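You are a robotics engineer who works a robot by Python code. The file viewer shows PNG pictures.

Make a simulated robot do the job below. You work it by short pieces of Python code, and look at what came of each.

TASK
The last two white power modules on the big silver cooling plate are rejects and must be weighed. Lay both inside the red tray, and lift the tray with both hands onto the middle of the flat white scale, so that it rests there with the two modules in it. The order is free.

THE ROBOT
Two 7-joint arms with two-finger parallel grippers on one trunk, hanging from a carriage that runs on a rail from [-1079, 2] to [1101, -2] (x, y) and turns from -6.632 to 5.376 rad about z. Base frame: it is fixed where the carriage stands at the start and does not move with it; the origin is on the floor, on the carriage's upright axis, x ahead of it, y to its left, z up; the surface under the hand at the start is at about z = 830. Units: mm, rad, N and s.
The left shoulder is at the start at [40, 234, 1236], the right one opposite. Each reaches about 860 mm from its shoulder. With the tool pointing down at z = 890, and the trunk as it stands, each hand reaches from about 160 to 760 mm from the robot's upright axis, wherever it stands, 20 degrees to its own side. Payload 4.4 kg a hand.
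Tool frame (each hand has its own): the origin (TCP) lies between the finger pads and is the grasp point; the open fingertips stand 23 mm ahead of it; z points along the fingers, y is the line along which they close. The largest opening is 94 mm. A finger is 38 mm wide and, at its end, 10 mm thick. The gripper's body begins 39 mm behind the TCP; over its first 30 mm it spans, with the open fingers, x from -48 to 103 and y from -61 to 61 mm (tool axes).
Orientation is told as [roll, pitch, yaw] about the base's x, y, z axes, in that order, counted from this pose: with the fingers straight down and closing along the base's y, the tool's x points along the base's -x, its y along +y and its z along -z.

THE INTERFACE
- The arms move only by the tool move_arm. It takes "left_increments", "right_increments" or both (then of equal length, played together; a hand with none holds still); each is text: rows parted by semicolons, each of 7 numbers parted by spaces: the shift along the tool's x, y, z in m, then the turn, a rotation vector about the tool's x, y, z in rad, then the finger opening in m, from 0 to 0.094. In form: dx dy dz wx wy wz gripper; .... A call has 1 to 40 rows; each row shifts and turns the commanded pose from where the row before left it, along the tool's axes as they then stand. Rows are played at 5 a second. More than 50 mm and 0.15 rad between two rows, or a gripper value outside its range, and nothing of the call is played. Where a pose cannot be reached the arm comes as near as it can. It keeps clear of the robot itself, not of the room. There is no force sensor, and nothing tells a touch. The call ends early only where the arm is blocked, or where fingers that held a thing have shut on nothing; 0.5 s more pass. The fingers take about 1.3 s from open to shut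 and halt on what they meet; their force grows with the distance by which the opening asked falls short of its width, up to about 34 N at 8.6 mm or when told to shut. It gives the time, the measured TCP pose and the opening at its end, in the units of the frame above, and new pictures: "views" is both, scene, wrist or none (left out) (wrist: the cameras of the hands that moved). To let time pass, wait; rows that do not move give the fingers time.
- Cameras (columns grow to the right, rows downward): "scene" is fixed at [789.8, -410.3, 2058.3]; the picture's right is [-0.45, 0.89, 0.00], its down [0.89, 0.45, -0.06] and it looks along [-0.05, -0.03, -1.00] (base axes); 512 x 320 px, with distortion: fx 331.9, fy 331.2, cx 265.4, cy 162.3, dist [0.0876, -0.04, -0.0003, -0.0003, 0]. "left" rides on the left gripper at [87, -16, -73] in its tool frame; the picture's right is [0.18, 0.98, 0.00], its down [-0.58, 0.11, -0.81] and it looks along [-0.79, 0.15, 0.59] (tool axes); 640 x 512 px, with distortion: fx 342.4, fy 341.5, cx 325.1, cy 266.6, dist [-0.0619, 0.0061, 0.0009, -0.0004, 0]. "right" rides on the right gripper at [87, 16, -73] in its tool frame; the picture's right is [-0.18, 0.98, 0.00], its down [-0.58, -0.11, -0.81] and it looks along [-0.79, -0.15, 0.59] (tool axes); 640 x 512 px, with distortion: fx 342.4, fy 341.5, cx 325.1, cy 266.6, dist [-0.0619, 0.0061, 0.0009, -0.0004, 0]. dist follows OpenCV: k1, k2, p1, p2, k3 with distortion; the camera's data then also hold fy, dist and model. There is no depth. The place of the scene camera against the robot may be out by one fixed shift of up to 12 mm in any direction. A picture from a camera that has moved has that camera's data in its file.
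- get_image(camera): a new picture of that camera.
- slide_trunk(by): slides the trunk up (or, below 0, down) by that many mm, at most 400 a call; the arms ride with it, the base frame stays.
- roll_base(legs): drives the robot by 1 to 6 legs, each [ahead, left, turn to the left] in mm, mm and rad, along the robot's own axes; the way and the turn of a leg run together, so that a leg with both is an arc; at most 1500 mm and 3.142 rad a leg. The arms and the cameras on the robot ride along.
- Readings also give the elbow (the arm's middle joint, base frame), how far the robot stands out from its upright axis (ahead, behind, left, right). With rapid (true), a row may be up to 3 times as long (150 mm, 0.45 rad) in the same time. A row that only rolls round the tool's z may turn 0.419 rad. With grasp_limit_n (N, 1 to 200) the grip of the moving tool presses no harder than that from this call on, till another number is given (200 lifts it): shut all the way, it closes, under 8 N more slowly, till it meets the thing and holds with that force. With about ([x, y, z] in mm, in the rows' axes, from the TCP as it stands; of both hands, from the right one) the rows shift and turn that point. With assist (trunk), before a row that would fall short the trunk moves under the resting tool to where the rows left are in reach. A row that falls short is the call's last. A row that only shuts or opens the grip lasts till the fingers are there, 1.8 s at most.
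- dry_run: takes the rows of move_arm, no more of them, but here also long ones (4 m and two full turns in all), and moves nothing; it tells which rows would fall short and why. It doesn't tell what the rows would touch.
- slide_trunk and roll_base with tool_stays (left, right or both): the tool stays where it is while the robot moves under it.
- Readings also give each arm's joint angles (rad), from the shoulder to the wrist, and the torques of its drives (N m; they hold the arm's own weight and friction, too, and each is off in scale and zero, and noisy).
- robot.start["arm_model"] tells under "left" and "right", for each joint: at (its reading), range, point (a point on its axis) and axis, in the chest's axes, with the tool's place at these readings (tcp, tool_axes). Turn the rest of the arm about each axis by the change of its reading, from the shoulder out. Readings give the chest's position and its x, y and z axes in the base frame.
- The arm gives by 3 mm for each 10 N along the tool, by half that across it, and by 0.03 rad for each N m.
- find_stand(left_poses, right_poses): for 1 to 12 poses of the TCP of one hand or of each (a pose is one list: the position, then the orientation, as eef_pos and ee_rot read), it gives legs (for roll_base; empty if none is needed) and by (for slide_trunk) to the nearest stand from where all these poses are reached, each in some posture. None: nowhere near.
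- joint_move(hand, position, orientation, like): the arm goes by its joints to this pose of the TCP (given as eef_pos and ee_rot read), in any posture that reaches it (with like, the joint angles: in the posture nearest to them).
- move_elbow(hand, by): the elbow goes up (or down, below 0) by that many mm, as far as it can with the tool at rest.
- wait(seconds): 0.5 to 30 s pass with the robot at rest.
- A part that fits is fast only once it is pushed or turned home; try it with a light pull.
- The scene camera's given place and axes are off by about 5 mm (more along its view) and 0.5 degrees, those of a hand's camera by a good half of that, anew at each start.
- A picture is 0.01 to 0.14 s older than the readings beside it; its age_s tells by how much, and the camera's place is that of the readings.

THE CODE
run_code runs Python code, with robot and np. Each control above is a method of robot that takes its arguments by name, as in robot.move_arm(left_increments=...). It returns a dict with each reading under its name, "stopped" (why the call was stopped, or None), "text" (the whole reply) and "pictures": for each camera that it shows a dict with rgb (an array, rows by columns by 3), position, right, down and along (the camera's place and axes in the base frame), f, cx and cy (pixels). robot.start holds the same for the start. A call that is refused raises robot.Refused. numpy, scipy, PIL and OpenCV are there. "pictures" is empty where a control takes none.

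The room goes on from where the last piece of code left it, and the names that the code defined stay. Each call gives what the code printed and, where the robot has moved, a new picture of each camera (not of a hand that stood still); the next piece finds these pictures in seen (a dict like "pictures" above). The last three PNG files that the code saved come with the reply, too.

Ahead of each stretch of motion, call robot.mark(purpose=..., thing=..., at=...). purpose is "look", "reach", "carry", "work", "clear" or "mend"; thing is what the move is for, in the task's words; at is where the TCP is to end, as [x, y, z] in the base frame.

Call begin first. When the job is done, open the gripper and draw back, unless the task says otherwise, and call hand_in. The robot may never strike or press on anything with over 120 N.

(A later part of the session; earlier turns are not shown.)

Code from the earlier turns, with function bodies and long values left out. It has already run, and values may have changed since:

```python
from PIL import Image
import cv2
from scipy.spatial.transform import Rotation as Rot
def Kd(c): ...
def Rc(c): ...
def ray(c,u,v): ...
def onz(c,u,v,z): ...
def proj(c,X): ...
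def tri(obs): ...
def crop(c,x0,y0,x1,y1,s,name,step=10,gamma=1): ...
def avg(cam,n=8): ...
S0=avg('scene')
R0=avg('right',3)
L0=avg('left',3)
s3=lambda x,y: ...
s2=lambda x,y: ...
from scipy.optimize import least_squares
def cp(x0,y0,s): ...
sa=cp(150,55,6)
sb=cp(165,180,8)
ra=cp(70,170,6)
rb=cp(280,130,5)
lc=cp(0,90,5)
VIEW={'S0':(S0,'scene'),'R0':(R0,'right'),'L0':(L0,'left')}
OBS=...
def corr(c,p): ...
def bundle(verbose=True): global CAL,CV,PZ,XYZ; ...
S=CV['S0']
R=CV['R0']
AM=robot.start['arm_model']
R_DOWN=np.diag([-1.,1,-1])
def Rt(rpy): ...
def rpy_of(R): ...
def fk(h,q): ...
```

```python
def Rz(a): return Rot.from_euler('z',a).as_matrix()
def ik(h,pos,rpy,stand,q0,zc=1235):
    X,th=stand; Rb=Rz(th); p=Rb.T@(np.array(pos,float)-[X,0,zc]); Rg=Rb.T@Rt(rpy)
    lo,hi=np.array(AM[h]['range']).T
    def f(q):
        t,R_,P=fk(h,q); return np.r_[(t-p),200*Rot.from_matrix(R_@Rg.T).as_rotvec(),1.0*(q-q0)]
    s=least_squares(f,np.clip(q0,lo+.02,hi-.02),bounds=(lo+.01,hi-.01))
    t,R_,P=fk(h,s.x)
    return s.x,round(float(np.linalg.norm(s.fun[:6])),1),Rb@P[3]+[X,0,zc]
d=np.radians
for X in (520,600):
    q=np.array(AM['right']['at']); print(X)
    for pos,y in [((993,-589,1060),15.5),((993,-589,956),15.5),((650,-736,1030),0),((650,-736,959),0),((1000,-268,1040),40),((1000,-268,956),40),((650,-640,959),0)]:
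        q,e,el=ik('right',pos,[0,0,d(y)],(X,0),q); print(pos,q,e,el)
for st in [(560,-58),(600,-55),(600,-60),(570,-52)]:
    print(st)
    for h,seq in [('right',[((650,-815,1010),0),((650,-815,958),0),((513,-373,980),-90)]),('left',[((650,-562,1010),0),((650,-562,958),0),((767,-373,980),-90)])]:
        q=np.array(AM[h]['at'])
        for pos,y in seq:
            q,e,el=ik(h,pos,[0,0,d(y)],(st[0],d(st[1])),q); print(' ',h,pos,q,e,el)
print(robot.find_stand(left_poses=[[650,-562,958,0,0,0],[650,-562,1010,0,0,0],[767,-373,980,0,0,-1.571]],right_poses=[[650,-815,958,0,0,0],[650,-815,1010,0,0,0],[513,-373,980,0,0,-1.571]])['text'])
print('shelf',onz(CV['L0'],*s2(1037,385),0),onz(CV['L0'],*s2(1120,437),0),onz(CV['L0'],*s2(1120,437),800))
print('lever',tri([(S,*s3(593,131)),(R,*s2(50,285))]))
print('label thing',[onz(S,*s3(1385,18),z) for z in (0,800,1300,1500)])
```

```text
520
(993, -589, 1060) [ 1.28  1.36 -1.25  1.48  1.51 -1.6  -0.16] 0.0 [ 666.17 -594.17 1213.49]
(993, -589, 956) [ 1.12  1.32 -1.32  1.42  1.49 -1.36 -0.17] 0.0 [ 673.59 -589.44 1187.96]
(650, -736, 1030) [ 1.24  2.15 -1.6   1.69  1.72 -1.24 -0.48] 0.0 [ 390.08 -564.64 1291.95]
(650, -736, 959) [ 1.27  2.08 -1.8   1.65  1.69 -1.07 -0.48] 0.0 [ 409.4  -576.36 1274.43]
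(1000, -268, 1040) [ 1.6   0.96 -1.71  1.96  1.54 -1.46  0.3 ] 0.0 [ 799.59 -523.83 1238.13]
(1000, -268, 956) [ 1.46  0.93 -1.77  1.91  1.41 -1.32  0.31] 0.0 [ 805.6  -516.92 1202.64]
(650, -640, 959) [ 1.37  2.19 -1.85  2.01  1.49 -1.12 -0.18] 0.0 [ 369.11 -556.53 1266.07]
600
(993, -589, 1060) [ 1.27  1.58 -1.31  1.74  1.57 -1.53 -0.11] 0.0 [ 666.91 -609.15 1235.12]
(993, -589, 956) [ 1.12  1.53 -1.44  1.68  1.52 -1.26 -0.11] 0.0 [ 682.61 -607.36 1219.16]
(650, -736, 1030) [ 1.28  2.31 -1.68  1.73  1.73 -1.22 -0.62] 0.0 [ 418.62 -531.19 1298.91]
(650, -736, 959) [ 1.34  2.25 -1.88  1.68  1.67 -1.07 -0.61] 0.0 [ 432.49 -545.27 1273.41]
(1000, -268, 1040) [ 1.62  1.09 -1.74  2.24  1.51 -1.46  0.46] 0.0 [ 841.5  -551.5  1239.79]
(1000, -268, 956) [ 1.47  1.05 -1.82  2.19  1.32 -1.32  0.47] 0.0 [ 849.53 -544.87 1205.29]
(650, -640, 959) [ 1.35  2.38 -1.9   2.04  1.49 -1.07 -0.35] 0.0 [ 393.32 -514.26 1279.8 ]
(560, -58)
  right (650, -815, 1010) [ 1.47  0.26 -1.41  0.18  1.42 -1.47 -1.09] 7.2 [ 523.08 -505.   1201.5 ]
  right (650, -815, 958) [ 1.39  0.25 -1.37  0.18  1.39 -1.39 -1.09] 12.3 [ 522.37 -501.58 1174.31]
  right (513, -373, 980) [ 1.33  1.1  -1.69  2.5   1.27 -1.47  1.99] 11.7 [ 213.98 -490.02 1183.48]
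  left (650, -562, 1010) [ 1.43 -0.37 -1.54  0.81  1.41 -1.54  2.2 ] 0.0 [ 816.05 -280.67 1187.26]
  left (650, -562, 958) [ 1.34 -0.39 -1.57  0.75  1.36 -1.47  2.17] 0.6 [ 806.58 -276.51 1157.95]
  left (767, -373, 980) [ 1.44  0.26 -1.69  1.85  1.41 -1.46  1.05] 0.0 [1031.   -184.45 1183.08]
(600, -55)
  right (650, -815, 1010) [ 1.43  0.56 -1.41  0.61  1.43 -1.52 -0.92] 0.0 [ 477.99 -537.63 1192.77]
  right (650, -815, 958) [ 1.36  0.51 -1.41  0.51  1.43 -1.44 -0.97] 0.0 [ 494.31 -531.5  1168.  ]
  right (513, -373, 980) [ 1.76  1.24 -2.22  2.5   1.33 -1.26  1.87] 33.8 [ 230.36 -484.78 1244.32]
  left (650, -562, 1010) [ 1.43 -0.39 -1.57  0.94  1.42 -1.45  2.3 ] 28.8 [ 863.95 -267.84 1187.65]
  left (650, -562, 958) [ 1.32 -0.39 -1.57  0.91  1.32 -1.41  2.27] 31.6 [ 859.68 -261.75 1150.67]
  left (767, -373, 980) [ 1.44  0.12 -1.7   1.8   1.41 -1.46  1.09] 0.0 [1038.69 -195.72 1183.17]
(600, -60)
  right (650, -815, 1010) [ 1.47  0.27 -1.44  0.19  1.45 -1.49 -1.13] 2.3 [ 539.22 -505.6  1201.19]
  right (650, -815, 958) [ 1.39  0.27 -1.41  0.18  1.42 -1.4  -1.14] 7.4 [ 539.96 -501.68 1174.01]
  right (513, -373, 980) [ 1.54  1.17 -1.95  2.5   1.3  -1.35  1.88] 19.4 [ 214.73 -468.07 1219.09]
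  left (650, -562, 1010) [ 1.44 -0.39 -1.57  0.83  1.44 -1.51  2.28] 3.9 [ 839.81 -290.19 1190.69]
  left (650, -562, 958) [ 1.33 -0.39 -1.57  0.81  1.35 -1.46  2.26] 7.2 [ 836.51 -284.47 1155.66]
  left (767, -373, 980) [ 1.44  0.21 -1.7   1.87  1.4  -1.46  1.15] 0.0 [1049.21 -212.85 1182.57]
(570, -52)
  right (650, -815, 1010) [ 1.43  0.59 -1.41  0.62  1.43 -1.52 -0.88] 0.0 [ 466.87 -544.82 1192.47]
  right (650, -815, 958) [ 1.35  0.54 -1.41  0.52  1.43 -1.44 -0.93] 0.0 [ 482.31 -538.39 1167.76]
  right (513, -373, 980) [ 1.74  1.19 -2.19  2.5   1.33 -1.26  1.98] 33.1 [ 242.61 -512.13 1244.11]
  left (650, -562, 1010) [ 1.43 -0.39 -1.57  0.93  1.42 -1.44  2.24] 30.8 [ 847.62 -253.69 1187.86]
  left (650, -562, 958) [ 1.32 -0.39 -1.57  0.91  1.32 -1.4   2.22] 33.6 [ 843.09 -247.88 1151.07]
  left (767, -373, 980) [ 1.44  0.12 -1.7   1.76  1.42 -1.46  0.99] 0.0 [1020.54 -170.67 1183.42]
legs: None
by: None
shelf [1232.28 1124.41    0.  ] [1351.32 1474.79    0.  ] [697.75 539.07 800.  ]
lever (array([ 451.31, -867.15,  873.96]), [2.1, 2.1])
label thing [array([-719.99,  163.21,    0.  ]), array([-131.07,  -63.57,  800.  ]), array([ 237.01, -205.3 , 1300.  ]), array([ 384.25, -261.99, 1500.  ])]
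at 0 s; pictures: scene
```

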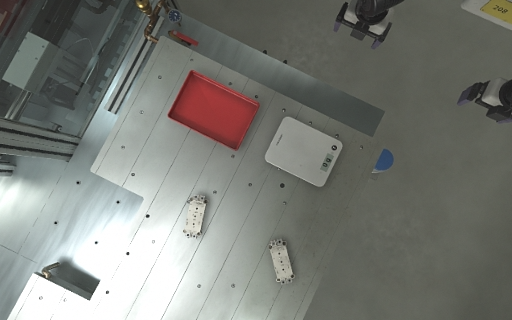

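```python
import time
def margin(h,q):
    lo,hi=np.array(AM[h]['range']).T; m=np.minimum(q-lo,hi-q); m[3]=min(hi[3]-q[3],q[3]-.3); return round(float(m.min()),2),int(m.argmin())+1
def test(st,rot,offs,yaw0,tilt=(0,0),show=False,st2=None):
    out=[]
    for h,o,tl in zip(('right','left'),offs,tilt):
        q=np.array(AM[h]['at'])
        for s in (0,.5,1):
            c=np.array([650.5,-688,958])*(1-s)+np.array([640,-373 if rot else -359,980])*s; Rr=Rz(d(rot)*s)
            ss=np.array(st)*(1-s)+np.array(st2 if st2 else st)*s
            Rg=Rr@Rt([0,-d(tl),d(yaw0)])
            q,e,el=ik(h,c+Rr@np.array(o),rpy_of(Rg),(ss[0],d(ss[1])),q); out.append((e,margin(h,q)))
            if show: print('   ',h,s,q,el)
    print(st,st2,rot,tilt,out)
LONG=[(-86,0,0),(86,0,0)]
test((650,-90),0,LONG,-90,show=True)
test((650,-90),90,LONG,-90,show=True)
test((650,-90),-90,LONG,-90,show=True)
for st in [(600,-90),(620,-88),(680,-92),(700,-90)]:
    for rot in (90,-90): test(st,rot,LONG,-90)
```

```text
right 0 [ 1.36  0.12 -1.46  0.75  1.36 -1.47  0.62] [ 400.66 -407.58 1158.19]
    right 0.5 [ 1.29  0.48 -1.47  1.68  1.32 -1.57  1.18] [ 269.14 -372.99 1140.76]
    right 1 [ 1.22  0.61 -1.5   2.25  1.27 -1.65  1.62] [ 227.69 -346.34 1125.24]
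    left 0 [ 1.38  0.13 -1.53  0.75  1.43 -1.44  0.63] [ 900.79 -408.88 1165.34]
    left 0.5 [ 1.34  0.46 -1.55  1.67  1.36 -1.51  1.21] [1023.96 -380.03 1156.96]
    left 1 [ 1.29  0.55 -1.58  2.23  1.29 -1.6   1.67] [1053.   -362.83 1142.56]
(650, -90) None 0 (0, 0) [(0.0, (0.45, 4)), (0.0, (0.44, 6)), (0.0, (0.26, 4)), (0.0, (0.45, 4)), (0.0, (0.5, 6)), (0.0, (0.29, 4))]
    right 0 [ 1.36  0.12 -1.46  0.75  1.36 -1.47  0.62] [ 400.66 -407.58 1158.19]
    right 0.5 [ 1.35  0.33 -1.52  1.35  1.37 -1.51  0.24] [ 323.55 -395.99 1157.4 ]
    right 1 [ 1.37  0.34 -1.59  1.81  1.36 -1.53 -0.1 ] [ 319.76 -395.79 1161.18]
    left 0 [ 1.38  0.13 -1.53  0.75  1.43 -1.44  0.63] [ 900.79 -408.88 1165.34]
    left 0.5 [ 1.25  0.45 -1.46  1.84  1.28 -1.61  2.15] [1018.69 -373.84 1126.79]
    left 1 [ 0.67  0.26 -1.11  2.26  0.88 -2.    2.99] [ 953.03 -279.2   953.46]
(650, -90) None 90 (0, 0) [(0.0, (0.45, 4)), (0.0, (0.5, 6)), (0.0, (0.48, 6)), (0.0, (0.45, 4)), (0.0, (0.4, 6)), (52.2, (0.01, 6))]
    right 0 [ 1.36  0.12 -1.46  0.75  1.36 -1.47  0.62] [ 400.66 -407.58 1158.19]
    right 0.5 [ 1.18  0.46 -1.37  1.85  1.23 -1.68  2.12] [ 275.92 -364.25 1106.3 ]
    right 1 [ 0.66  0.31 -1.09  2.3   0.91 -2.    2.99] [ 326.1  -275.95  956.54]
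    left 0 [ 1.38  0.13 -1.53  0.75  1.43 -1.44  0.63] [ 900.79 -408.88 1165.34]
    left 0.5 [ 1.39  0.31 -1.58  1.34  1.42 -1.47  0.25] [ 968.66 -400.26 1169.42]
    left 1 [ 1.41  0.29 -1.64  1.77  1.4  -1.49 -0.08] [ 960.48 -403.06 1175.06]
(650, -90) None -90 (0, 0) [(0.0, (0.45, 4)), (0.0, (0.33, 6)), (50.0, (0.01, 6)), (0.0, (0.45, 4)), (0.0, (0.54, 6)), (0.0, (0.52, 6))]
(600, -90) None 90 (0, 0) [(0.0, (0.3, 4)), (0.0, (0.51, 6)), (0.0, (0.48, 6)), (0.0, (0.54, 4)), (0.0, (0.41, 6)), (45.3, (0.01, 6))]
(600, -90) None -90 (0, 0) [(0.0, (0.3, 4)), (0.0, (0.32, 6)), (54.6, (0.01, 6)), (0.0, (0.54, 4)), (0.0, (0.54, 6)), (0.0, (0.52, 6))]
(620, -88) None 90 (0, 0) [(0.0, (0.46, 4)), (0.0, (0.5, 6)), (0.0, (0.47, 6)), (0.0, (0.43, 4)), (0.0, (0.4, 6)), (45.9, (0.01, 6))]
(620, -88) None -90 (0, 0) [(0.0, (0.46, 4)), (0.0, (0.32, 6)), (55.9, (0.01, 6)), (0.0, (0.43, 4)), (0.0, (0.54, 6)), (0.0, (0.52, 6))]
(680, -92) None 90 (0, 0) [(0.0, (0.43, 4)), (0.0, (0.5, 6)), (0.0, (0.48, 6)), (0.0, (0.46, 4)), (0.0, (0.39, 6)), (57.3, (0.01, 6))]
(680, -92) None -90 (0, 0) [(0.0, (0.43, 4)), (0.0, (0.34, 6)), (42.7, (0.01, 6)), (0.0, (0.46, 4)), (0.0, (0.54, 6)), (0.0, (0.52, 6))]
(700, -90) None 90 (0, 0) [(0.0, (0.53, 6)), (0.0, (0.5, 6)), (0.0, (0.47, 6)), (0.0, (0.3, 4)), (0.0, (0.39, 6)), (55.3, (0.01, 6))]
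(700, -90) None -90 (0, 0) [(0.0, (0.53, 6)), (0.0, (0.35, 6)), (41.4, (0.01, 6)), (0.0, (0.3, 4)), (0.0, (0.54, 6)), (0.0, (0.52, 6))]
at 0 s; pictures: none, as the robot has not moved
```

```python
Lh=avg('left',10); Rh=avg('right',10)
crop(Lh,70,132,120,177,18,'a.png'); crop(Rh,415,162,460,207,18,'b.png')
```

```text
at 0 s; pictures: a.png, b.png
```

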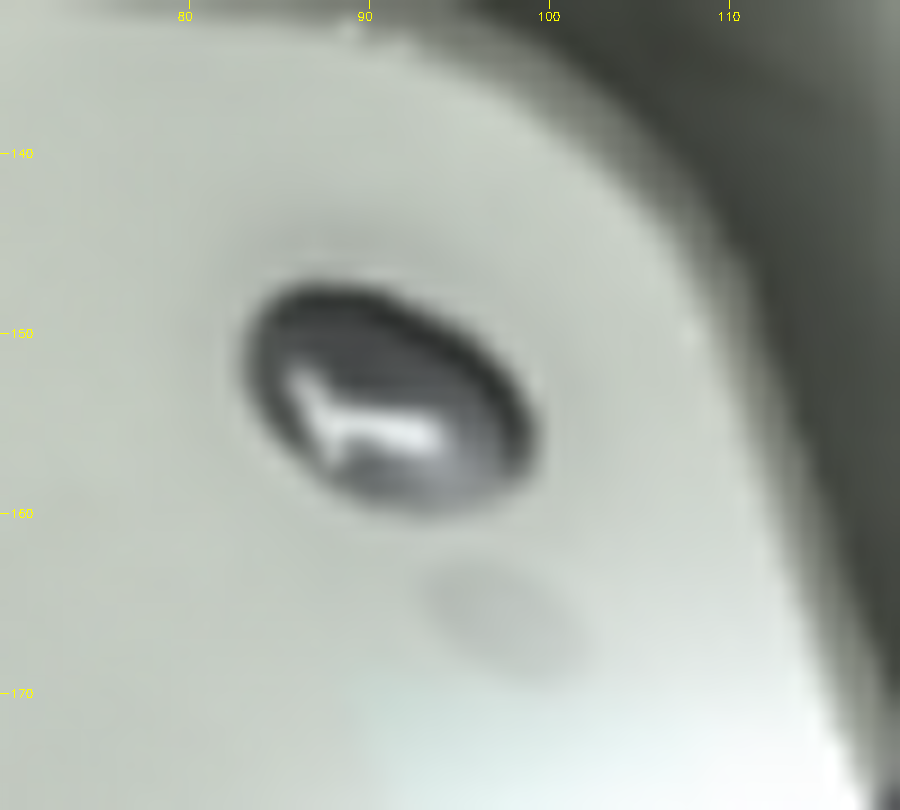

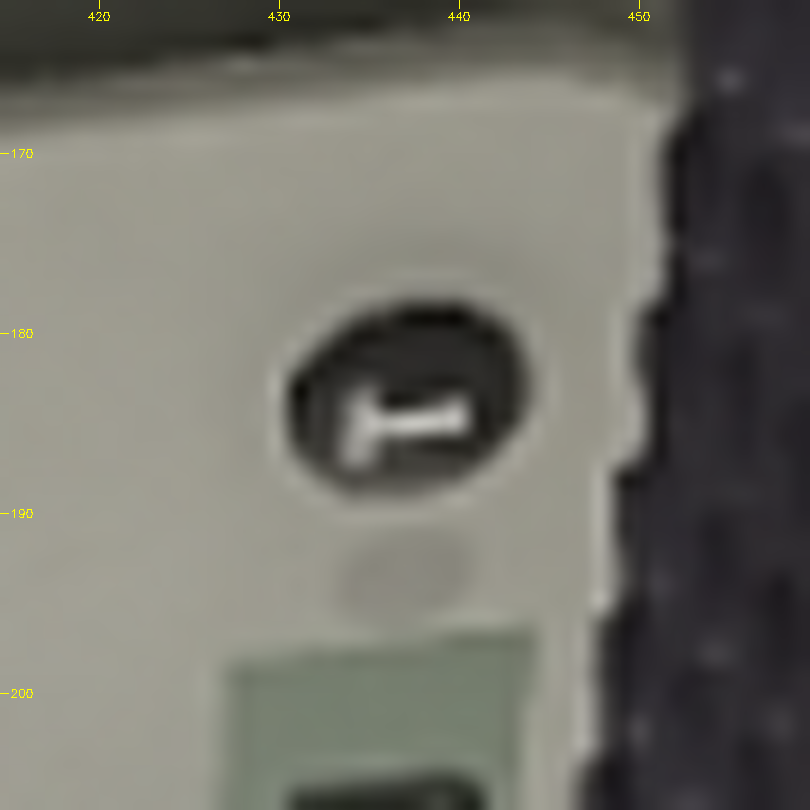

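```python
ST=robot.start
def show(r):
    global ST; ST=r
    print('stopped:',r['stopped']); print(r['text'])
robot.mark(purpose='reach',thing='white power module',at=[976,-385,1237])
r=robot.roll_base(legs=[[630,0,0]]); show(r)
R1=avg('right',3); L1=avg('left',3)
```

```text
stopped: None
time: 3.8
left_eef_pos: [1002.4, -21.2, 1221.7]
left_ee_rot: [-0.001, -0.001, 0.009]
left_gripper_width: 93.9
left_joint angles: [1.649, 0.211, -1.215, 1.934, 1.784, -1.888, 1.772]
left_joint torques: [14.85, 0.58, 8.16, -3.55, -0.06, 0.02, -0.2]
left_elbow: [1031.1, 285.5, 1273.5]
right_eef_pos: [972.8, -382.3, 1236.8]
right_ee_rot: [-0.001, -0.001, 0.008]
right_gripper_width: 94.0
right_joint angles: [1.559, 1.36, -1.012, 2.19, 1.909, -2.011, 0.906]
right_joint torques: [7.85, -0.17, 5.26, -0.45, -0.12, -0.07, -0.06]
right_elbow: [771.1, -595.1, 1252.4]
trunk travel left (down, up): [-373.0, 397.0]
robot x, y, heading: [623.5, -0.9, 0.009]
stands out: [475.0, 94.0, 353.0, 671.0]
chest position: [624.0, -1.5, 1235.6]
chest axes: [[1.0, 0.0085, 0.0002], [-0.0085, 1.0, 0.0], [-0.0002, 0.0, 1.0]]
at 4 s; pictures: scene, right, left
```

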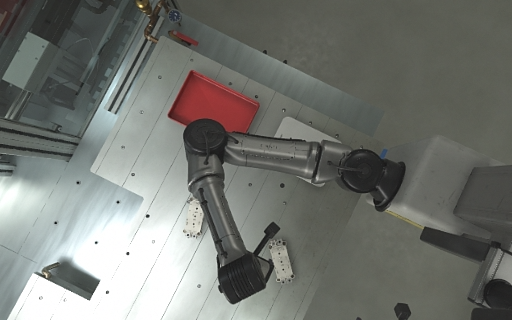

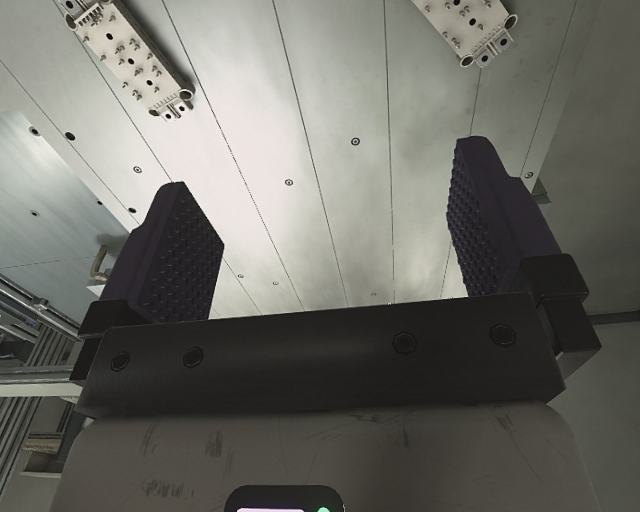

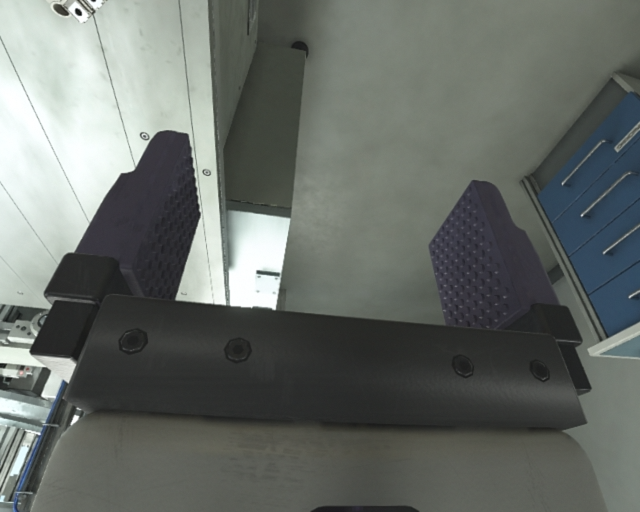

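```python
crop(R1,50,0,220,135,7,'a.png'); crop(R1,400,0,540,85,8,'b.png')
VIEW['R1']=(R1,'right'); VIEW['L1']=(L1,'left')
OBS['pK']={'S0':sb(272,850),'R1':(289,182)}
OBS['pL']={'S0':sb(544,848),'R1':(355,141)}
OBS['pM']={'S0':s3(384,761),'R1':(70,136)}
bundle()
```

```text
cost 407.5306927044327 PZ 929.635862604048 +- 2.4626174099205964
scene [-13.17  -6.75   6.19] [-1.33 -0.4   5.24]
right [ 0.23 -0.51 -0.16] [ 0.07  3.79 -5.68]
left [0.55 0.82 0.11] [-3.81  1.65 -3.32]
pA [ 539.89 -190.24  929.75] {'S0': 0.2, 'R0': 0.1, 'L0': 0.2}
pB [ 540.09 -280.27  929.62] {'S0': 0.4, 'R0': 0.1, 'L0': 0.2}
pC [ 540.46 -380.28  929.59] {'S0': 0.1, 'R0': 0.1}
pD [ 540.46 -480.43  929.57] {'S0': 0.1, 'R0': 0.1}
pE [ 540.29 -585.28  929.67] {'S0': 0.1, 'R0': 0.1}
pF [ 540.11 -684.6   929.68] {'S0': 0.1, 'R0': 0.1}
pG [ 526.11 -838.32  929.71] {'S0': 0.1, 'R0': 0.2}
pH [ 627.92 -907.89  929.7 ] {'S0': 0.1, 'R0': 0.2}
phole [ 773.53 -371.94  929.52] {'S0': 0.2, 'R0': 0.1, 'L0': 0.1}
pI [ 818.88 -470.54  929.67] {'S0': 0.0, 'R0': 0.2, 'L0': 0.2}
pJ [ 823.32 -338.56  929.51] {'S0': 0.1, 'R0': 0.3}
T [ 585.01 -273.25  949.21] {'S0': 0.1, 'R0': 0.1, 'L0': 0.1}
smudge [ 687.08 -347.07  947.88] {'S0': 0.1, 'R0': 0.1, 'L0': 0.1}
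dot [ 603.39 -271.7   948.55] {'S0': 0.1, 'R0': 0.2, 'L0': 0.1}
pK [1191.58 -471.92  929.77] {'S0': 0.5, 'R1': 0.8}
pL [1141.53 -372.79  929.69] {'S0': 0.2, 'R1': 0.2}
pM [1114.39 -771.17  929.44] {'S0': 29.0, 'R1': 33.2}
at 4 s; pictures: a.png, b.png
```

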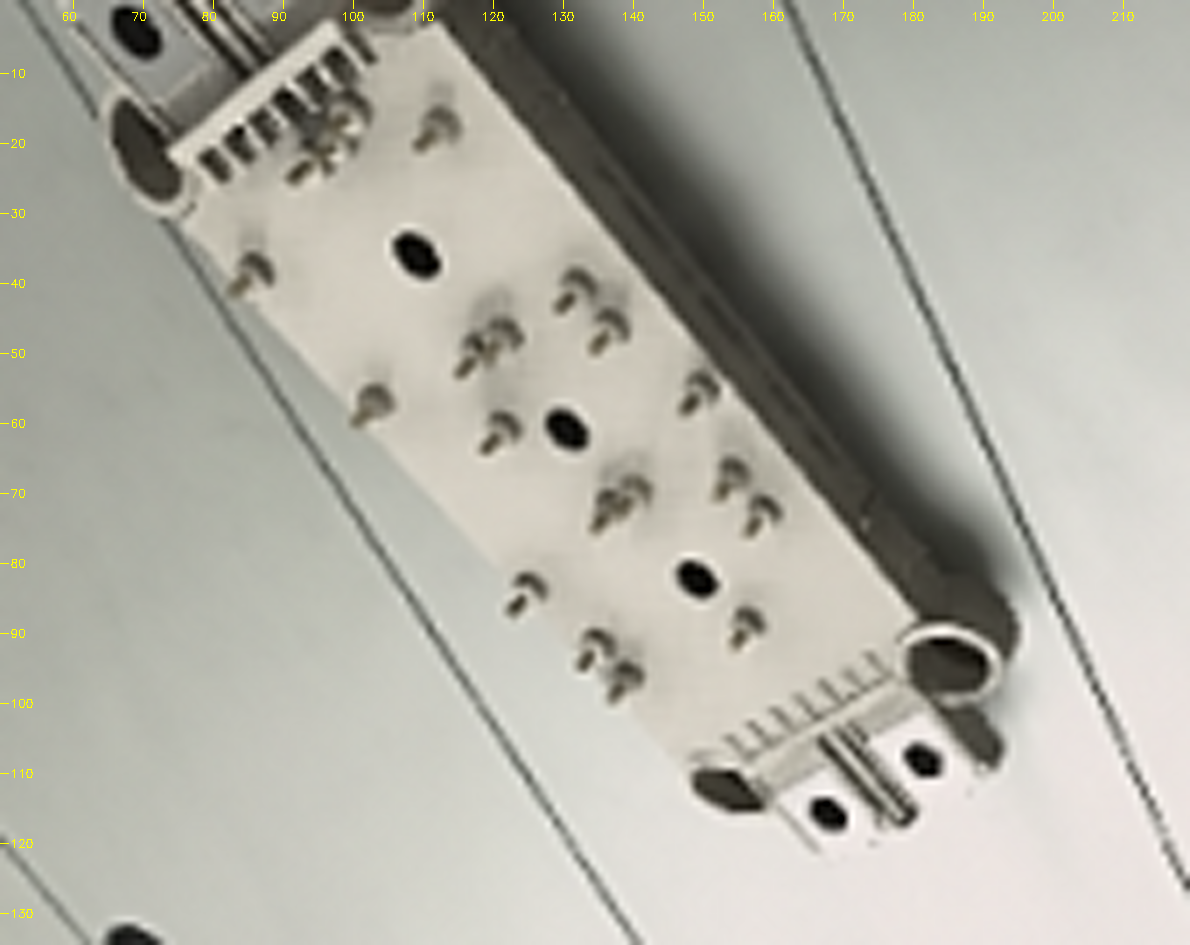

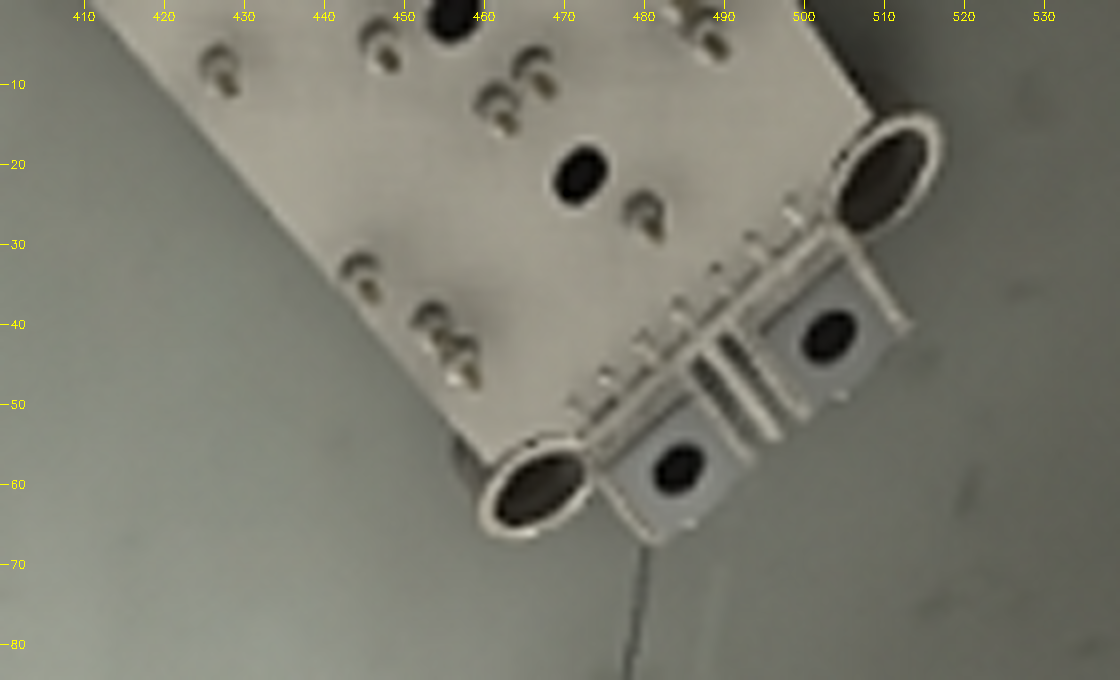

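```python
OBS['pM']['S0']=s3(443,648)
a1=cp(50,0,7); b1=cp(400,0,8)
OBS['m1h1']={'S0':sb(255,229),'R1':a1(417,255)}
OBS['m1h2']={'S0':sb(241,291),'R1':a1(566,429)}
OBS['m1h3']={'S0':sb(229,352),'R1':a1(697,579)}
OBS['m1t3']={'S0':sb(184,440),'R1':a1(828,814)}
OBS['m1t4']={'S0':sb(233,450),'R1':a1(923,760)}
OBS['m2h3']={'S0':sb(946,716),'R1':b1(581,175)}
OBS['m2t3']={'S0':sb(946,818),'R1':b1(679,469)}
OBS['m2t4']={'S0':sb(995,804),'R1':b1(829,336)}
bundle()
print([onz(CV['S0'],*sb(*p),XYZ['m2h3'][2]) for p in [(914,588),(932,655),(946,716)]])
from scipy.interpolate import PchipInterpolator
def pose(h,r=None):
    r=r or ST; return np.array(r[h+'_eef_pos'],float),Rt(r[h+'_ee_rot'])
def rows_of(p0,R0_,seq):
    out=[];p,R=p0,R0_
    for q,Q,g in seq:
        dp=R.T@(q-p)/1000; w=Rot.from_matrix(R.T@Q).as_rotvec()
        assert np.linalg.norm(dp)<.0499 and np.linalg.norm(w)<.1499,(dp,w)
        out.append(' '.join('%.5f'%v for v in [*dp,*w,g/1000])); p,R=q,Q
    return '; '.join(out)
def plan(p0,R0_,g0,wps,vmax=42,wmax=.13,acc=14,rad=30,n=None):
    # wps: (pos, R, grip, speed limit of the stretch); corners are rounded, speed is eased
    Ps=[p0]+[np.array(w[0],float) for w in wps]; Rs=[R0_]+[w[1] for w in wps]; G=[g0]+[w[2] for w in wps]
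    D=[]
    for i,w in enumerate(wps):
        rv=Rot.from_matrix(Rs[i+1]@Rs[i].T).as_rotvec()
        L=max(np.linalg.norm(Ps[i+1]-Ps[i]),np.linalg.norm(rv)*vmax/wmax,1); m=int(np.ceil(L))
        for k in range(m):
            s=k/m; D.append(np.r_[Ps[i]*(1-s)+Ps[i+1]*s,(Rot.from_rotvec(rv*s)*Rot.from_matrix(Rs[i]@R0_.T)).as_rotvec(),G[i]*(1-s)+G[i+1]*s,w[3] if len(w)>3 else vmax])
    D.append(np.r_[Ps[-1],Rot.from_matrix(Rs[-1]@R0_.T).as_rotvec(),G[-1],D[-1][7]]); D=np.array(D)
    k=min(rad,len(D)-1)
    if k>1:
        E=np.vstack([2*D[0]-D[k:0:-1],D,2*D[-1]-D[-2:-k-2:-1]]); ker=np.ones(2*k+1)/(2*k+1)
        for j in range(6): D[:,j]=np.convolve(E[:,j],ker,'valid')
    v=D[:,7].copy(); v[0]=v[-1]=2
    for i in range(1,len(v)): v[i]=min(v[i],np.sqrt(v[i-1]**2+2*acc))
    for i in range(len(v)-2,-1,-1): v[i]=min(v[i],np.sqrt(v[i+1]**2+2*acc))
    t=np.r_[0,np.cumsum(2/(v[1:]+v[:-1]))]; n=n or int(np.ceil(t[-1]))
    seq=[]
    for T in np.linspace(0,t[-1],n+1)[1:]:
        x=np.array([np.interp(T,t,D[:,j]) for j in range(7)])
        seq.append((x[:3],Rot.from_rotvec(x[3:6]).as_matrix()@R0_,min(94,x[6])))
    return seq
Y=lambda deg:Rt([0,0,d(deg)])
ax=lambda deg:np.array([np.cos(d(deg)),np.sin(d(deg)),0])
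c2=onz(CV['S0'],*sb(931,653),XYZ['m2h3'][2])
hov=np.r_[c2[:2],1040]-45*ax(40)
seq=plan(*pose('right'),94,[(hov,Y(40),82)])
rows=rows_of(*pose('right'),seq); print(len(seq),hov)
print(robot.dry_run(right_increments=rows)['text'])
```

```text
cost 7.169345816543803 PZ 928.5733581003321 +- 2.21230085911562
scene [-5.78 -3.24  4.08] [ 1.45 -8.28  4.43]
right [ 0.12 -0.76 -0.33] [-0.16  0.91 -2.6 ]
left [0.16 0.94 0.21] [-3.69  1.08 -2.87]
pA [ 540.68 -191.25  928.74] {'S0': 0.2, 'R0': 0.1, 'L0': 0.1}
pB [ 540.77 -281.45  928.6 ] {'S0': 0.3, 'R0': 0.2, 'L0': 0.3}
pC [ 541.02 -381.64  928.54] {'S0': 0.1, 'R0': 0.1}
pD [ 540.88 -482.11  928.5 ] {'S0': 0.1, 'R0': 0.1}
pE [ 540.58 -587.41  928.57] {'S0': 0.1, 'R0': 0.1}
pF [ 540.29 -687.26  928.57] {'S0': 0.0, 'R0': 0.0}
pG [ 526.07 -842.04  928.56] {'S0': 0.1, 'R0': 0.1}
pH [ 628.39 -912.36  928.56] {'S0': 0.1, 'R0': 0.1}
phole [ 774.66 -373.55  928.5 ] {'S0': 0.0, 'R0': 0.1, 'L0': 0.1}
pI [ 820.11 -472.45  928.64] {'S0': 0.2, 'R0': 0.1, 'L0': 0.2}
pJ [ 824.48 -340.12  928.49] {'S0': 0.1, 'R0': 0.2}
T [ 585.7  -274.42  948.43] {'S0': 0.1, 'R0': 0.1, 'L0': 0.1}
smudge [ 687.91 -348.47  947.1 ] {'S0': 0.1, 'R0': 0.1, 'L0': 0.1}
dot [ 604.11 -272.89  947.77] {'S0': 0.2, 'R0': 0.2, 'L0': 0.2}
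pK [1192.68 -473.13  928.6 ] {'S0': 0.1, 'R1': 0.1}
pL [1142.6  -373.34  928.55] {'S0': 0.1, 'R1': 0.1}
pM [1065.35 -731.04  928.62] {'S0': 0.1, 'R1': 0.1}
m1h1 [ 968.42 -593.2   947.52] {'S0': 0.1, 'R1': 0.1}
m1h2 [ 994.02 -586.65  947.11] {'S0': 0.1, 'R1': 0.0}
m1h3 [1017.94 -579.57  947.67] {'S0': 0.0, 'R1': 0.0}
m1t3 [1057.34 -579.54  948.19] {'S0': 0.0, 'R1': 0.0}
m1t4 [1052.22 -559.95  947.35] {'S0': 0.0, 'R1': 0.0}
m2h3 [1017.55 -251.6   950.11] {'S0': 0.1, 'R1': 0.0}
m2t3 [1053.91 -234.16  948.8 ] {'S0': 0.0, 'R1': 0.0}
m2t4 [1039.74 -219.01  950.09] {'S0': 0.0, 'R1': 0.0}
[array([ 978.15, -285.61,  950.11]), array([ 998.71, -267.4 ,  950.11]), array([1017.74, -251.79,  950.11])]
9 [ 963.71 -297.04 1040.  ]
every row is in reach
at 4 s; pictures: scene
```

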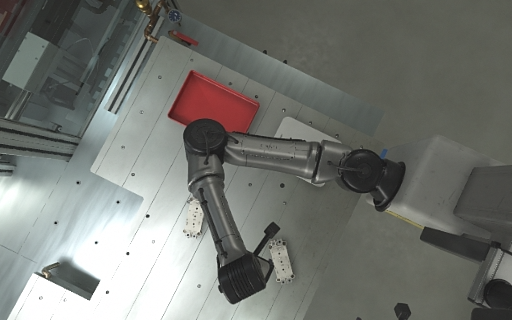

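```python
robot.mark(purpose='reach',thing='first white power module',at=[float(v) for v in hov])
r=robot.move_arm(right_increments=rows); show(r)
R2=avg('right',3)
crop(R2,160,0,520,330,3,'a.png',20)
```

```text
stopped: None
time: 6.2
left_eef_pos: [1002.6, -21.3, 1221.7]
left_ee_rot: [-0.001, -0.001, 0.009]
left_gripper_width: 93.9
left_joint angles: [1.649, 0.211, -1.215, 1.934, 1.784, -1.888, 1.772]
left_joint torques: [14.69, 0.78, 8.46, -3.38, -0.08, 0.08, -0.11]
left_elbow: [1034.1, 285.3, 1275.5]
right_eef_pos: [964.3, -296.2, 1038.8]
right_ee_rot: [0.004, 0.0, 0.694]
right_gripper_width: 82.2
right_joint angles: [1.183, 1.258, -1.262, 2.426, 1.449, -1.616, 0.459]
right_joint torques: [8.62, 4.91, 5.55, 1.85, -0.05, -0.02, -0.04]
right_elbow: [805.4, -582.2, 1191.0]
right joints allow a turn about the tool's z of: [2.443, -3.316]
trunk travel left (down, up): [-373.0, 397.0]
robot x, y, heading: [623.8, -1.0, 0.009]
stands out: [475.0, 94.0, 353.0, 652.0]
chest position: [624.1, -1.6, 1235.4]
chest axes: [[1.0, 0.0085, 0.0], [-0.0085, 1.0, 0.0], [0.0, 0.0, 1.0]]
at 6 s; pictures: scene, right, a.png
```

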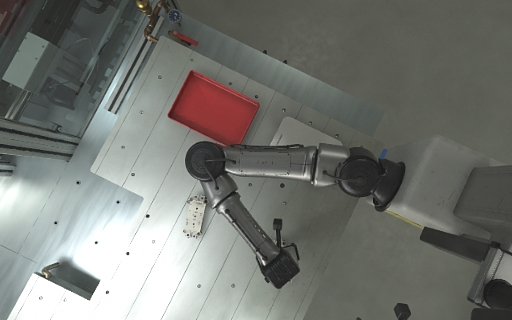

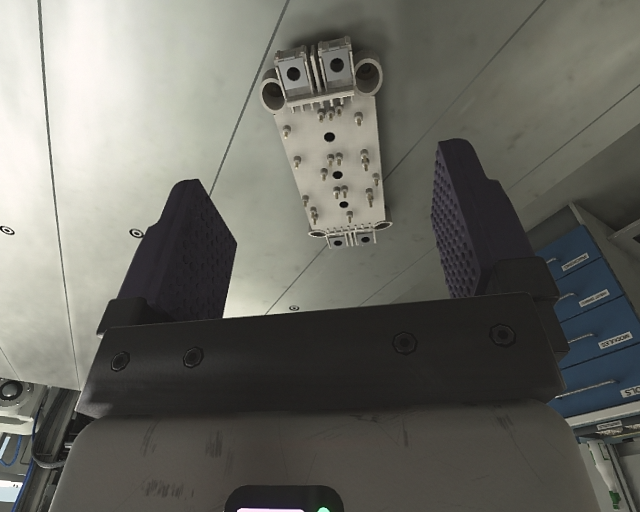

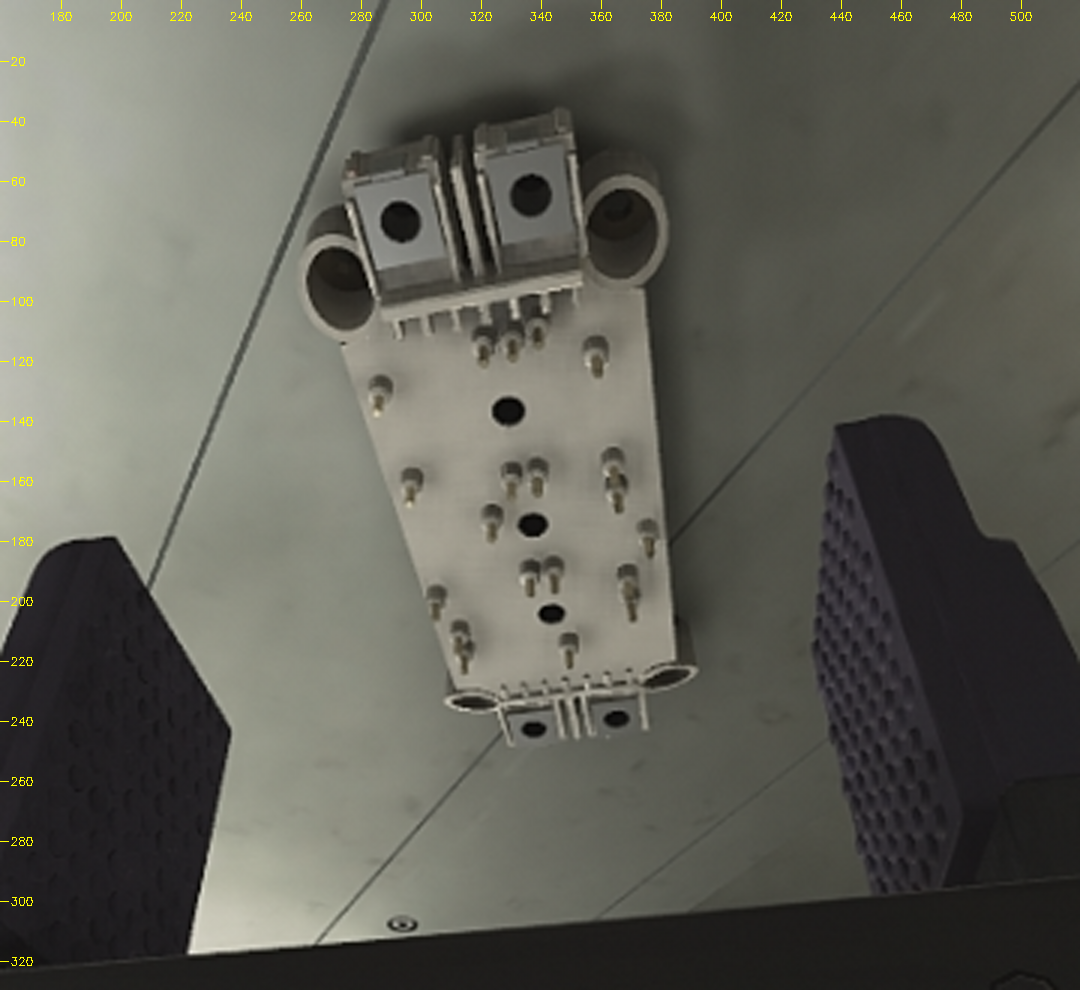

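```python
VIEW['R2']=(R2,'right'); a2=cp(160,0,3)
OBS['m2h1']={'S0':sb(914,588),'R2':a2(508,411)}
OBS['m2h2']={'S0':sb(932,655),'R2':a2(533,524)}
OBS['m2h3']['R2']=a2(551.5,613.5)
OBS['m2t2']={'S0':sb(917,495),'R2':a2(530.5,195)}
OBS['m2t3']['R2']=a2(533.5,729); OBS['m2t4']['R2']=a2(616,719)
def patch(items,name,s=12,w=12):
    ims=[]
    for c,(u,v) in items:
        M=np.array([[1/s,0,u-w+.5/s],[0,1/s,v-w+.5/s]])
        a=cv2.warpAffine(c['rgb'],M,(2*w*s,2*w*s),flags=cv2.INTER_CUBIC|cv2.WARP_INVERSE_MAP)
        cv2.drawMarker(a,(w*s,w*s),(255,0,0),cv2.MARKER_CROSS,14,1); ims.append(a)
    while len(ims)%4: ims.append(ims[0]*0)
    Image.fromarray(np.vstack([np.hstack(ims[i:i+4]) for i in range(0,len(ims),4)])).save(name)
OBS['pL']['R2']=(136.5,233); OBS['pK']['R2']=(6.5,230.5)
OBS['pN']={'R2':a2(402,924),'L1':(206.5,172),'R1':(529,175)}
patch([(VIEW[v][0],uv) for n in ('pL','pK','pN') for v,uv in OBS[n].items() if v!='S0'],'a.png')
bundle()
z=XYZ['m2h2'][2]
for n,p in dict(t1=(400,221),t2=(530.5,195),t3=(533.5,729),t4=(616,719),e1=(342,345),e2=(644,290),e3=(452,685),e4=(676,660),n1=(347,187),n2=(570,138),f1=(510,746),f2=(648,729),o1=(300,280),o2=(668,226)).items(): print(n,Rz(d(-40))@(onz(CV['R2'],*a2(*p),z)-XYZ['m2h2']))
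```

```text
cost 324.40970815978017 PZ 929.1549679429454 +- 2.1667724170486773
scene [-5.97 -2.5   4.01] [ 0.87 -8.6   3.94]
right [ 0.49 -0.66  0.59] [-3.24  2.07 -3.3 ]
left [-1.11  1.73  0.93] [-6.43  1.15 -2.89]
pA [ 542.2  -191.4   929.32] {'S0': 0.2, 'R0': 0.0, 'L0': 0.2}
pB [ 542.33 -281.49  929.17] {'S0': 0.3, 'R0': 0.2, 'L0': 0.2}
pC [ 542.6  -381.6   929.11] {'S0': 0.1, 'R0': 0.1}
pD [ 542.54 -481.99  929.07] {'S0': 0.1, 'R0': 0.1}
pE [ 542.32 -587.21  929.15] {'S0': 0.1, 'R0': 0.1}
pF [ 542.11 -687.01  929.15] {'S0': 0.0, 'R0': 0.1}
pG [ 528.01 -841.71  929.14] {'S0': 0.0, 'R0': 0.0}
pH [ 630.35 -912.04  929.18] {'S0': 0.1, 'R0': 0.1}
phole [ 776.28 -373.47  929.16] {'S0': 0.0, 'R0': 0.1, 'L0': 0.1}
pI [ 821.77 -472.31  929.3 ] {'S0': 0.2, 'R0': 0.3, 'L0': 0.2}
pJ [ 826.11 -339.94  929.13] {'S0': 0.0, 'R0': 0.1}
T [ 587.19 -274.46  949.04] {'S0': 0.1, 'R0': 0.1, 'L0': 0.1}
smudge [ 689.39 -348.4   947.85] {'S0': 0.0, 'R0': 0.1, 'L0': 0.1}
dot [ 605.59 -272.92  948.41] {'S0': 0.1, 'R0': 0.2, 'L0': 0.1}
pK [1194.1  -472.99  929.35] {'S0': 0.1, 'R1': 0.1, 'R2': 0.3}
pL [1143.86 -372.92  929.13] {'S0': 0.1, 'R1': 0.3, 'R2': 0.2}
pM [1066.99 -730.59  929.2 ] {'S0': 0.1, 'R1': 0.1}
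m1h1 [ 970.   -592.91  947.82] {'S0': 0.1, 'R1': 0.0}
m1h2 [ 995.55 -586.35  947.46] {'S0': 0.1, 'R1': 0.0}
m1h3 [1019.44 -579.26  948.03] {'S0': 0.0, 'R1': 0.0}
m1t3 [1058.82 -579.23  948.56] {'S0': 0.0, 'R1': 0.0}
m1t4 [1053.69 -559.65  947.71] {'S0': 0.1, 'R1': 0.1}
m2h3 [1019.53 -250.89  947.73] {'S0': 0.1, 'R1': 0.1, 'R2': 0.1}
m2t3 [1055.61 -233.74  947.56] {'S0': 0.1, 'R1': 0.1, 'R2': 0.1}
m2t4 [1041.59 -218.35  948.26] {'S0': 0.0, 'R1': 0.1, 'R2': 0.1}
m2h1 [ 979.6  -284.91  949.14] {'S0': 0.1, 'R2': 0.0}
m2h2 [1000.81 -266.78  946.96] {'S0': 0.0, 'R2': 0.0}
m2t2 [ 946.2  -300.02  946.18] {'S0': 0.0, 'R2': 0.0}
pN [1235.22 -139.5   928.73] {'R2': 43.1, 'L1': 0.4, 'R1': 3.4}
t1 [-63.41 -11.21   0.  ]
t2 [-63.53   9.68   0.  ]
t3 [63.96 -9.96  0.  ]
t4 [63.91 10.94  0.  ]
e1 [-44.76 -26.48   0.  ]
e2 [-45.04  25.83   0.  ]
e3 [ 44.12 -26.65   0.  ]
e4 [45.28 26.72  0.  ]
n1 [-70.02 -17.92   0.  ]
n2 [-70.65  16.79   0.  ]
f1 [ 69.58 -16.98   0.  ]
f2 [69.28 18.57  0.  ]
o1 [-57.27 -29.85   0.  ]
o2 [-54.95  30.4    0.  ]
at 6 s; pictures: a.png
```

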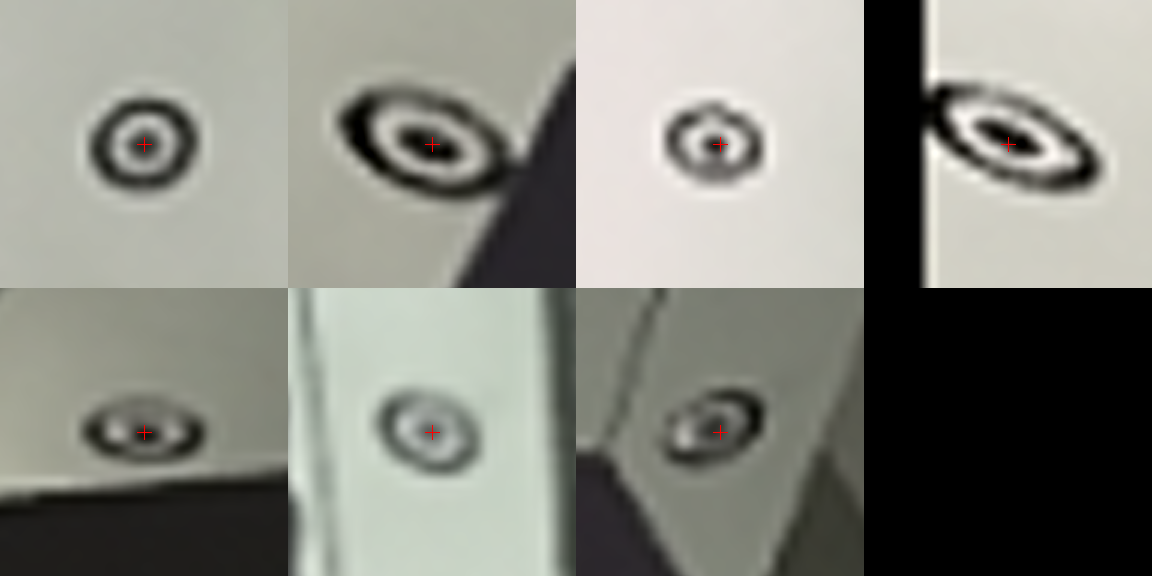

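```python
OBS['pO']={'R2':OBS['pN'].pop('R2'),'L1':(144.3,135.5)}; OBS['pN']['R1']=(528.5,175); OBS['pK']['R1']=(288.7,182)
bundle(False); print(PZ,XYZ['m2h2'],XYZ['pO'],CAL['right'])
c=XYZ['m2h2'].copy(); GZ=PZ+27
assert 953<GZ<958
seq=plan(*pose('right'),82,[(np.r_[c[:2],GZ+42],Y(40.5),76),(np.r_[c[:2],GZ],Y(40.5),76,16)],rad=18)
seq.append((seq[-1][0],seq[-1][1],0))
robot.mark(purpose='reach',thing='first white power module',at=[float(c[0]),float(c[1]),float(GZ)])
r=robot.move_arm(right_increments=rows_of(*pose('right'),seq),grasp_limit_n=28); show(r)
```

```text
928.8032207632 [1000.47 -267.59  946.27] [1190.36 -209.04  928.8 ] [ 0.6  -0.64  1.24 -0.    0.   -0.  ]
stopped: None
time: 9.2
left_eef_pos: [1002.6, -21.2, 1221.6]
left_ee_rot: [-0.001, -0.001, 0.009]
left_gripper_width: 93.9
left_joint angles: [1.649, 0.211, -1.215, 1.934, 1.784, -1.888, 1.772]
left_joint torques: [15.06, 0.42, 7.35, -3.28, -0.11, -0.02, -0.19]
left_elbow: [1034.1, 285.3, 1275.5]
right_eef_pos: [1000.6, -271.3, 956.9]
right_ee_rot: [-0.002, 0.0, 0.711]
right_gripper_width: 52.1
right_joint angles: [1.051, 1.105, -1.353, 2.267, 1.234, -1.527, 0.445]
right_joint torques: [10.01, 4.13, 5.82, 3.56, -0.13, -0.07, -0.03]
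right_elbow: [841.4, -555.8, 1145.4]
right joints allow a turn about the tool's z of: [2.618, -3.491]
trunk travel left (down, up): [-373.0, 397.0]
robot x, y, heading: [623.8, -1.0, 0.009]
stands out: [475.0, 94.0, 353.0, 625.0]
chest position: [624.1, -1.5, 1235.4]
chest axes: [[1.0, 0.0085, 0.0], [-0.0085, 1.0, 0.0], [0.0, 0.0, 1.0]]
at 9 s; pictures: scene, right
```

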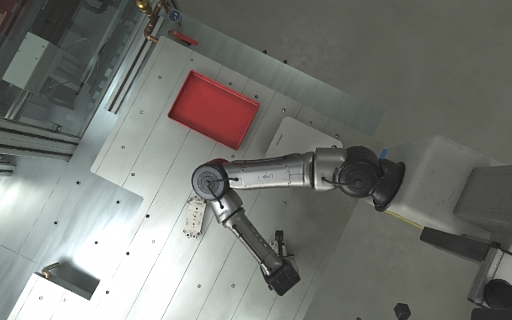

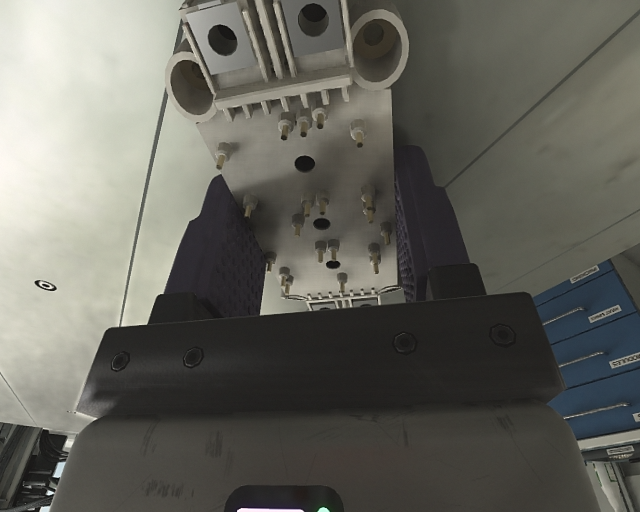

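```python
R3=seen['right']; c3=corr(R3,CAL['right']); p,Q=pose('right')
for uv in [(304.5,164),(322,223.5),(333,264),(223,39),(313.5,20)]: print(Q.T@(onz(c3,*uv,946.8)-p))
def overlay(c,polys,box,s,name):
    x0,y0,x1,y1=box
    a=cv2.resize(c['rgb'][y0:y1,x0:x1],None,fx=s,fy=s,interpolation=cv2.INTER_CUBIC).copy()
    for P_,col in polys:
        for u,v in proj(c,P_): cv2.circle(a,(int(round((u-x0+.5)*s-.5)),int(round((v-y0+.5)*s-.5))),1,col,-1)
    Image.fromarray(a).save(name)
def rect(cx,cy,z,a,b,yaw=0,n=25):
    t=np.linspace(-1,1,n); P_=np.vstack([np.c_[t*a/2,0*t+b/2],np.c_[t*a/2,0*t-b/2],np.c_[0*t+a/2,t*b/2],np.c_[0*t-a/2,t*b/2]])
    return (Rz(d(yaw))@np.c_[P_,np.zeros(len(P_))].T).T+[cx,cy,z]
S=CV['S0']
TC=np.array([onz(S,*sa(*q),957) for q in [(246,88),(661,291),(522,578),(104,370)]]); print(TC,TC.mean(0))
TR=[(rect(*TC.mean(0)[:2],957,175,256,.3),(0,255,0)),(rect(*TC.mean(0)[:2],PZ,175,256,.3),(0,255,255))]
overlay(S,TR,(155,60,275,160),9,'a.png'); overlay(CV['R0'],TR,(70,170,290,295),6,'b.png')
tc=TC.mean(0); GZ1=p[2]
pl1=np.array([tc[0],tc[1]+62,GZ1+2])
seq=plan(p,Q,0,[(p+[0,0,65],Q,0,25),(pl1+[0,0,63],Y(.5),0),(pl1,Y(.5),0,14)],rad=25)
rows=rows_of(p,Q,seq); print(len(seq),pl1); print(robot.dry_run(right_increments=rows)['text'])
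```

```text
[23.98 -0.5  10.1 ]
[-2.19 -0.27 10.1 ]
[-26.81  -0.41  10.1 ]
[ 60.61 -10.56  10.12]
[60.41  9.99 10.08]
[[ 564.04 -818.49  957.  ]
 [ 563.52 -561.17  957.  ]
 [ 741.4  -558.8   957.  ]
 [ 740.21 -817.1   957.  ]] [ 652.29 -688.89  957.  ]
21 [ 652.29 -626.89  958.9 ]
right hand would fall short: row 7, 8, 9 (row 7: joint 4 at its end (1 is at the shoulder); short by 11.0 mm and 0.017 rad; another posture of the arm reaches the last pose; with assist the robot looks for a place from which the rows are in reach)
at 9 s; pictures: scene, a.png, b.png
```

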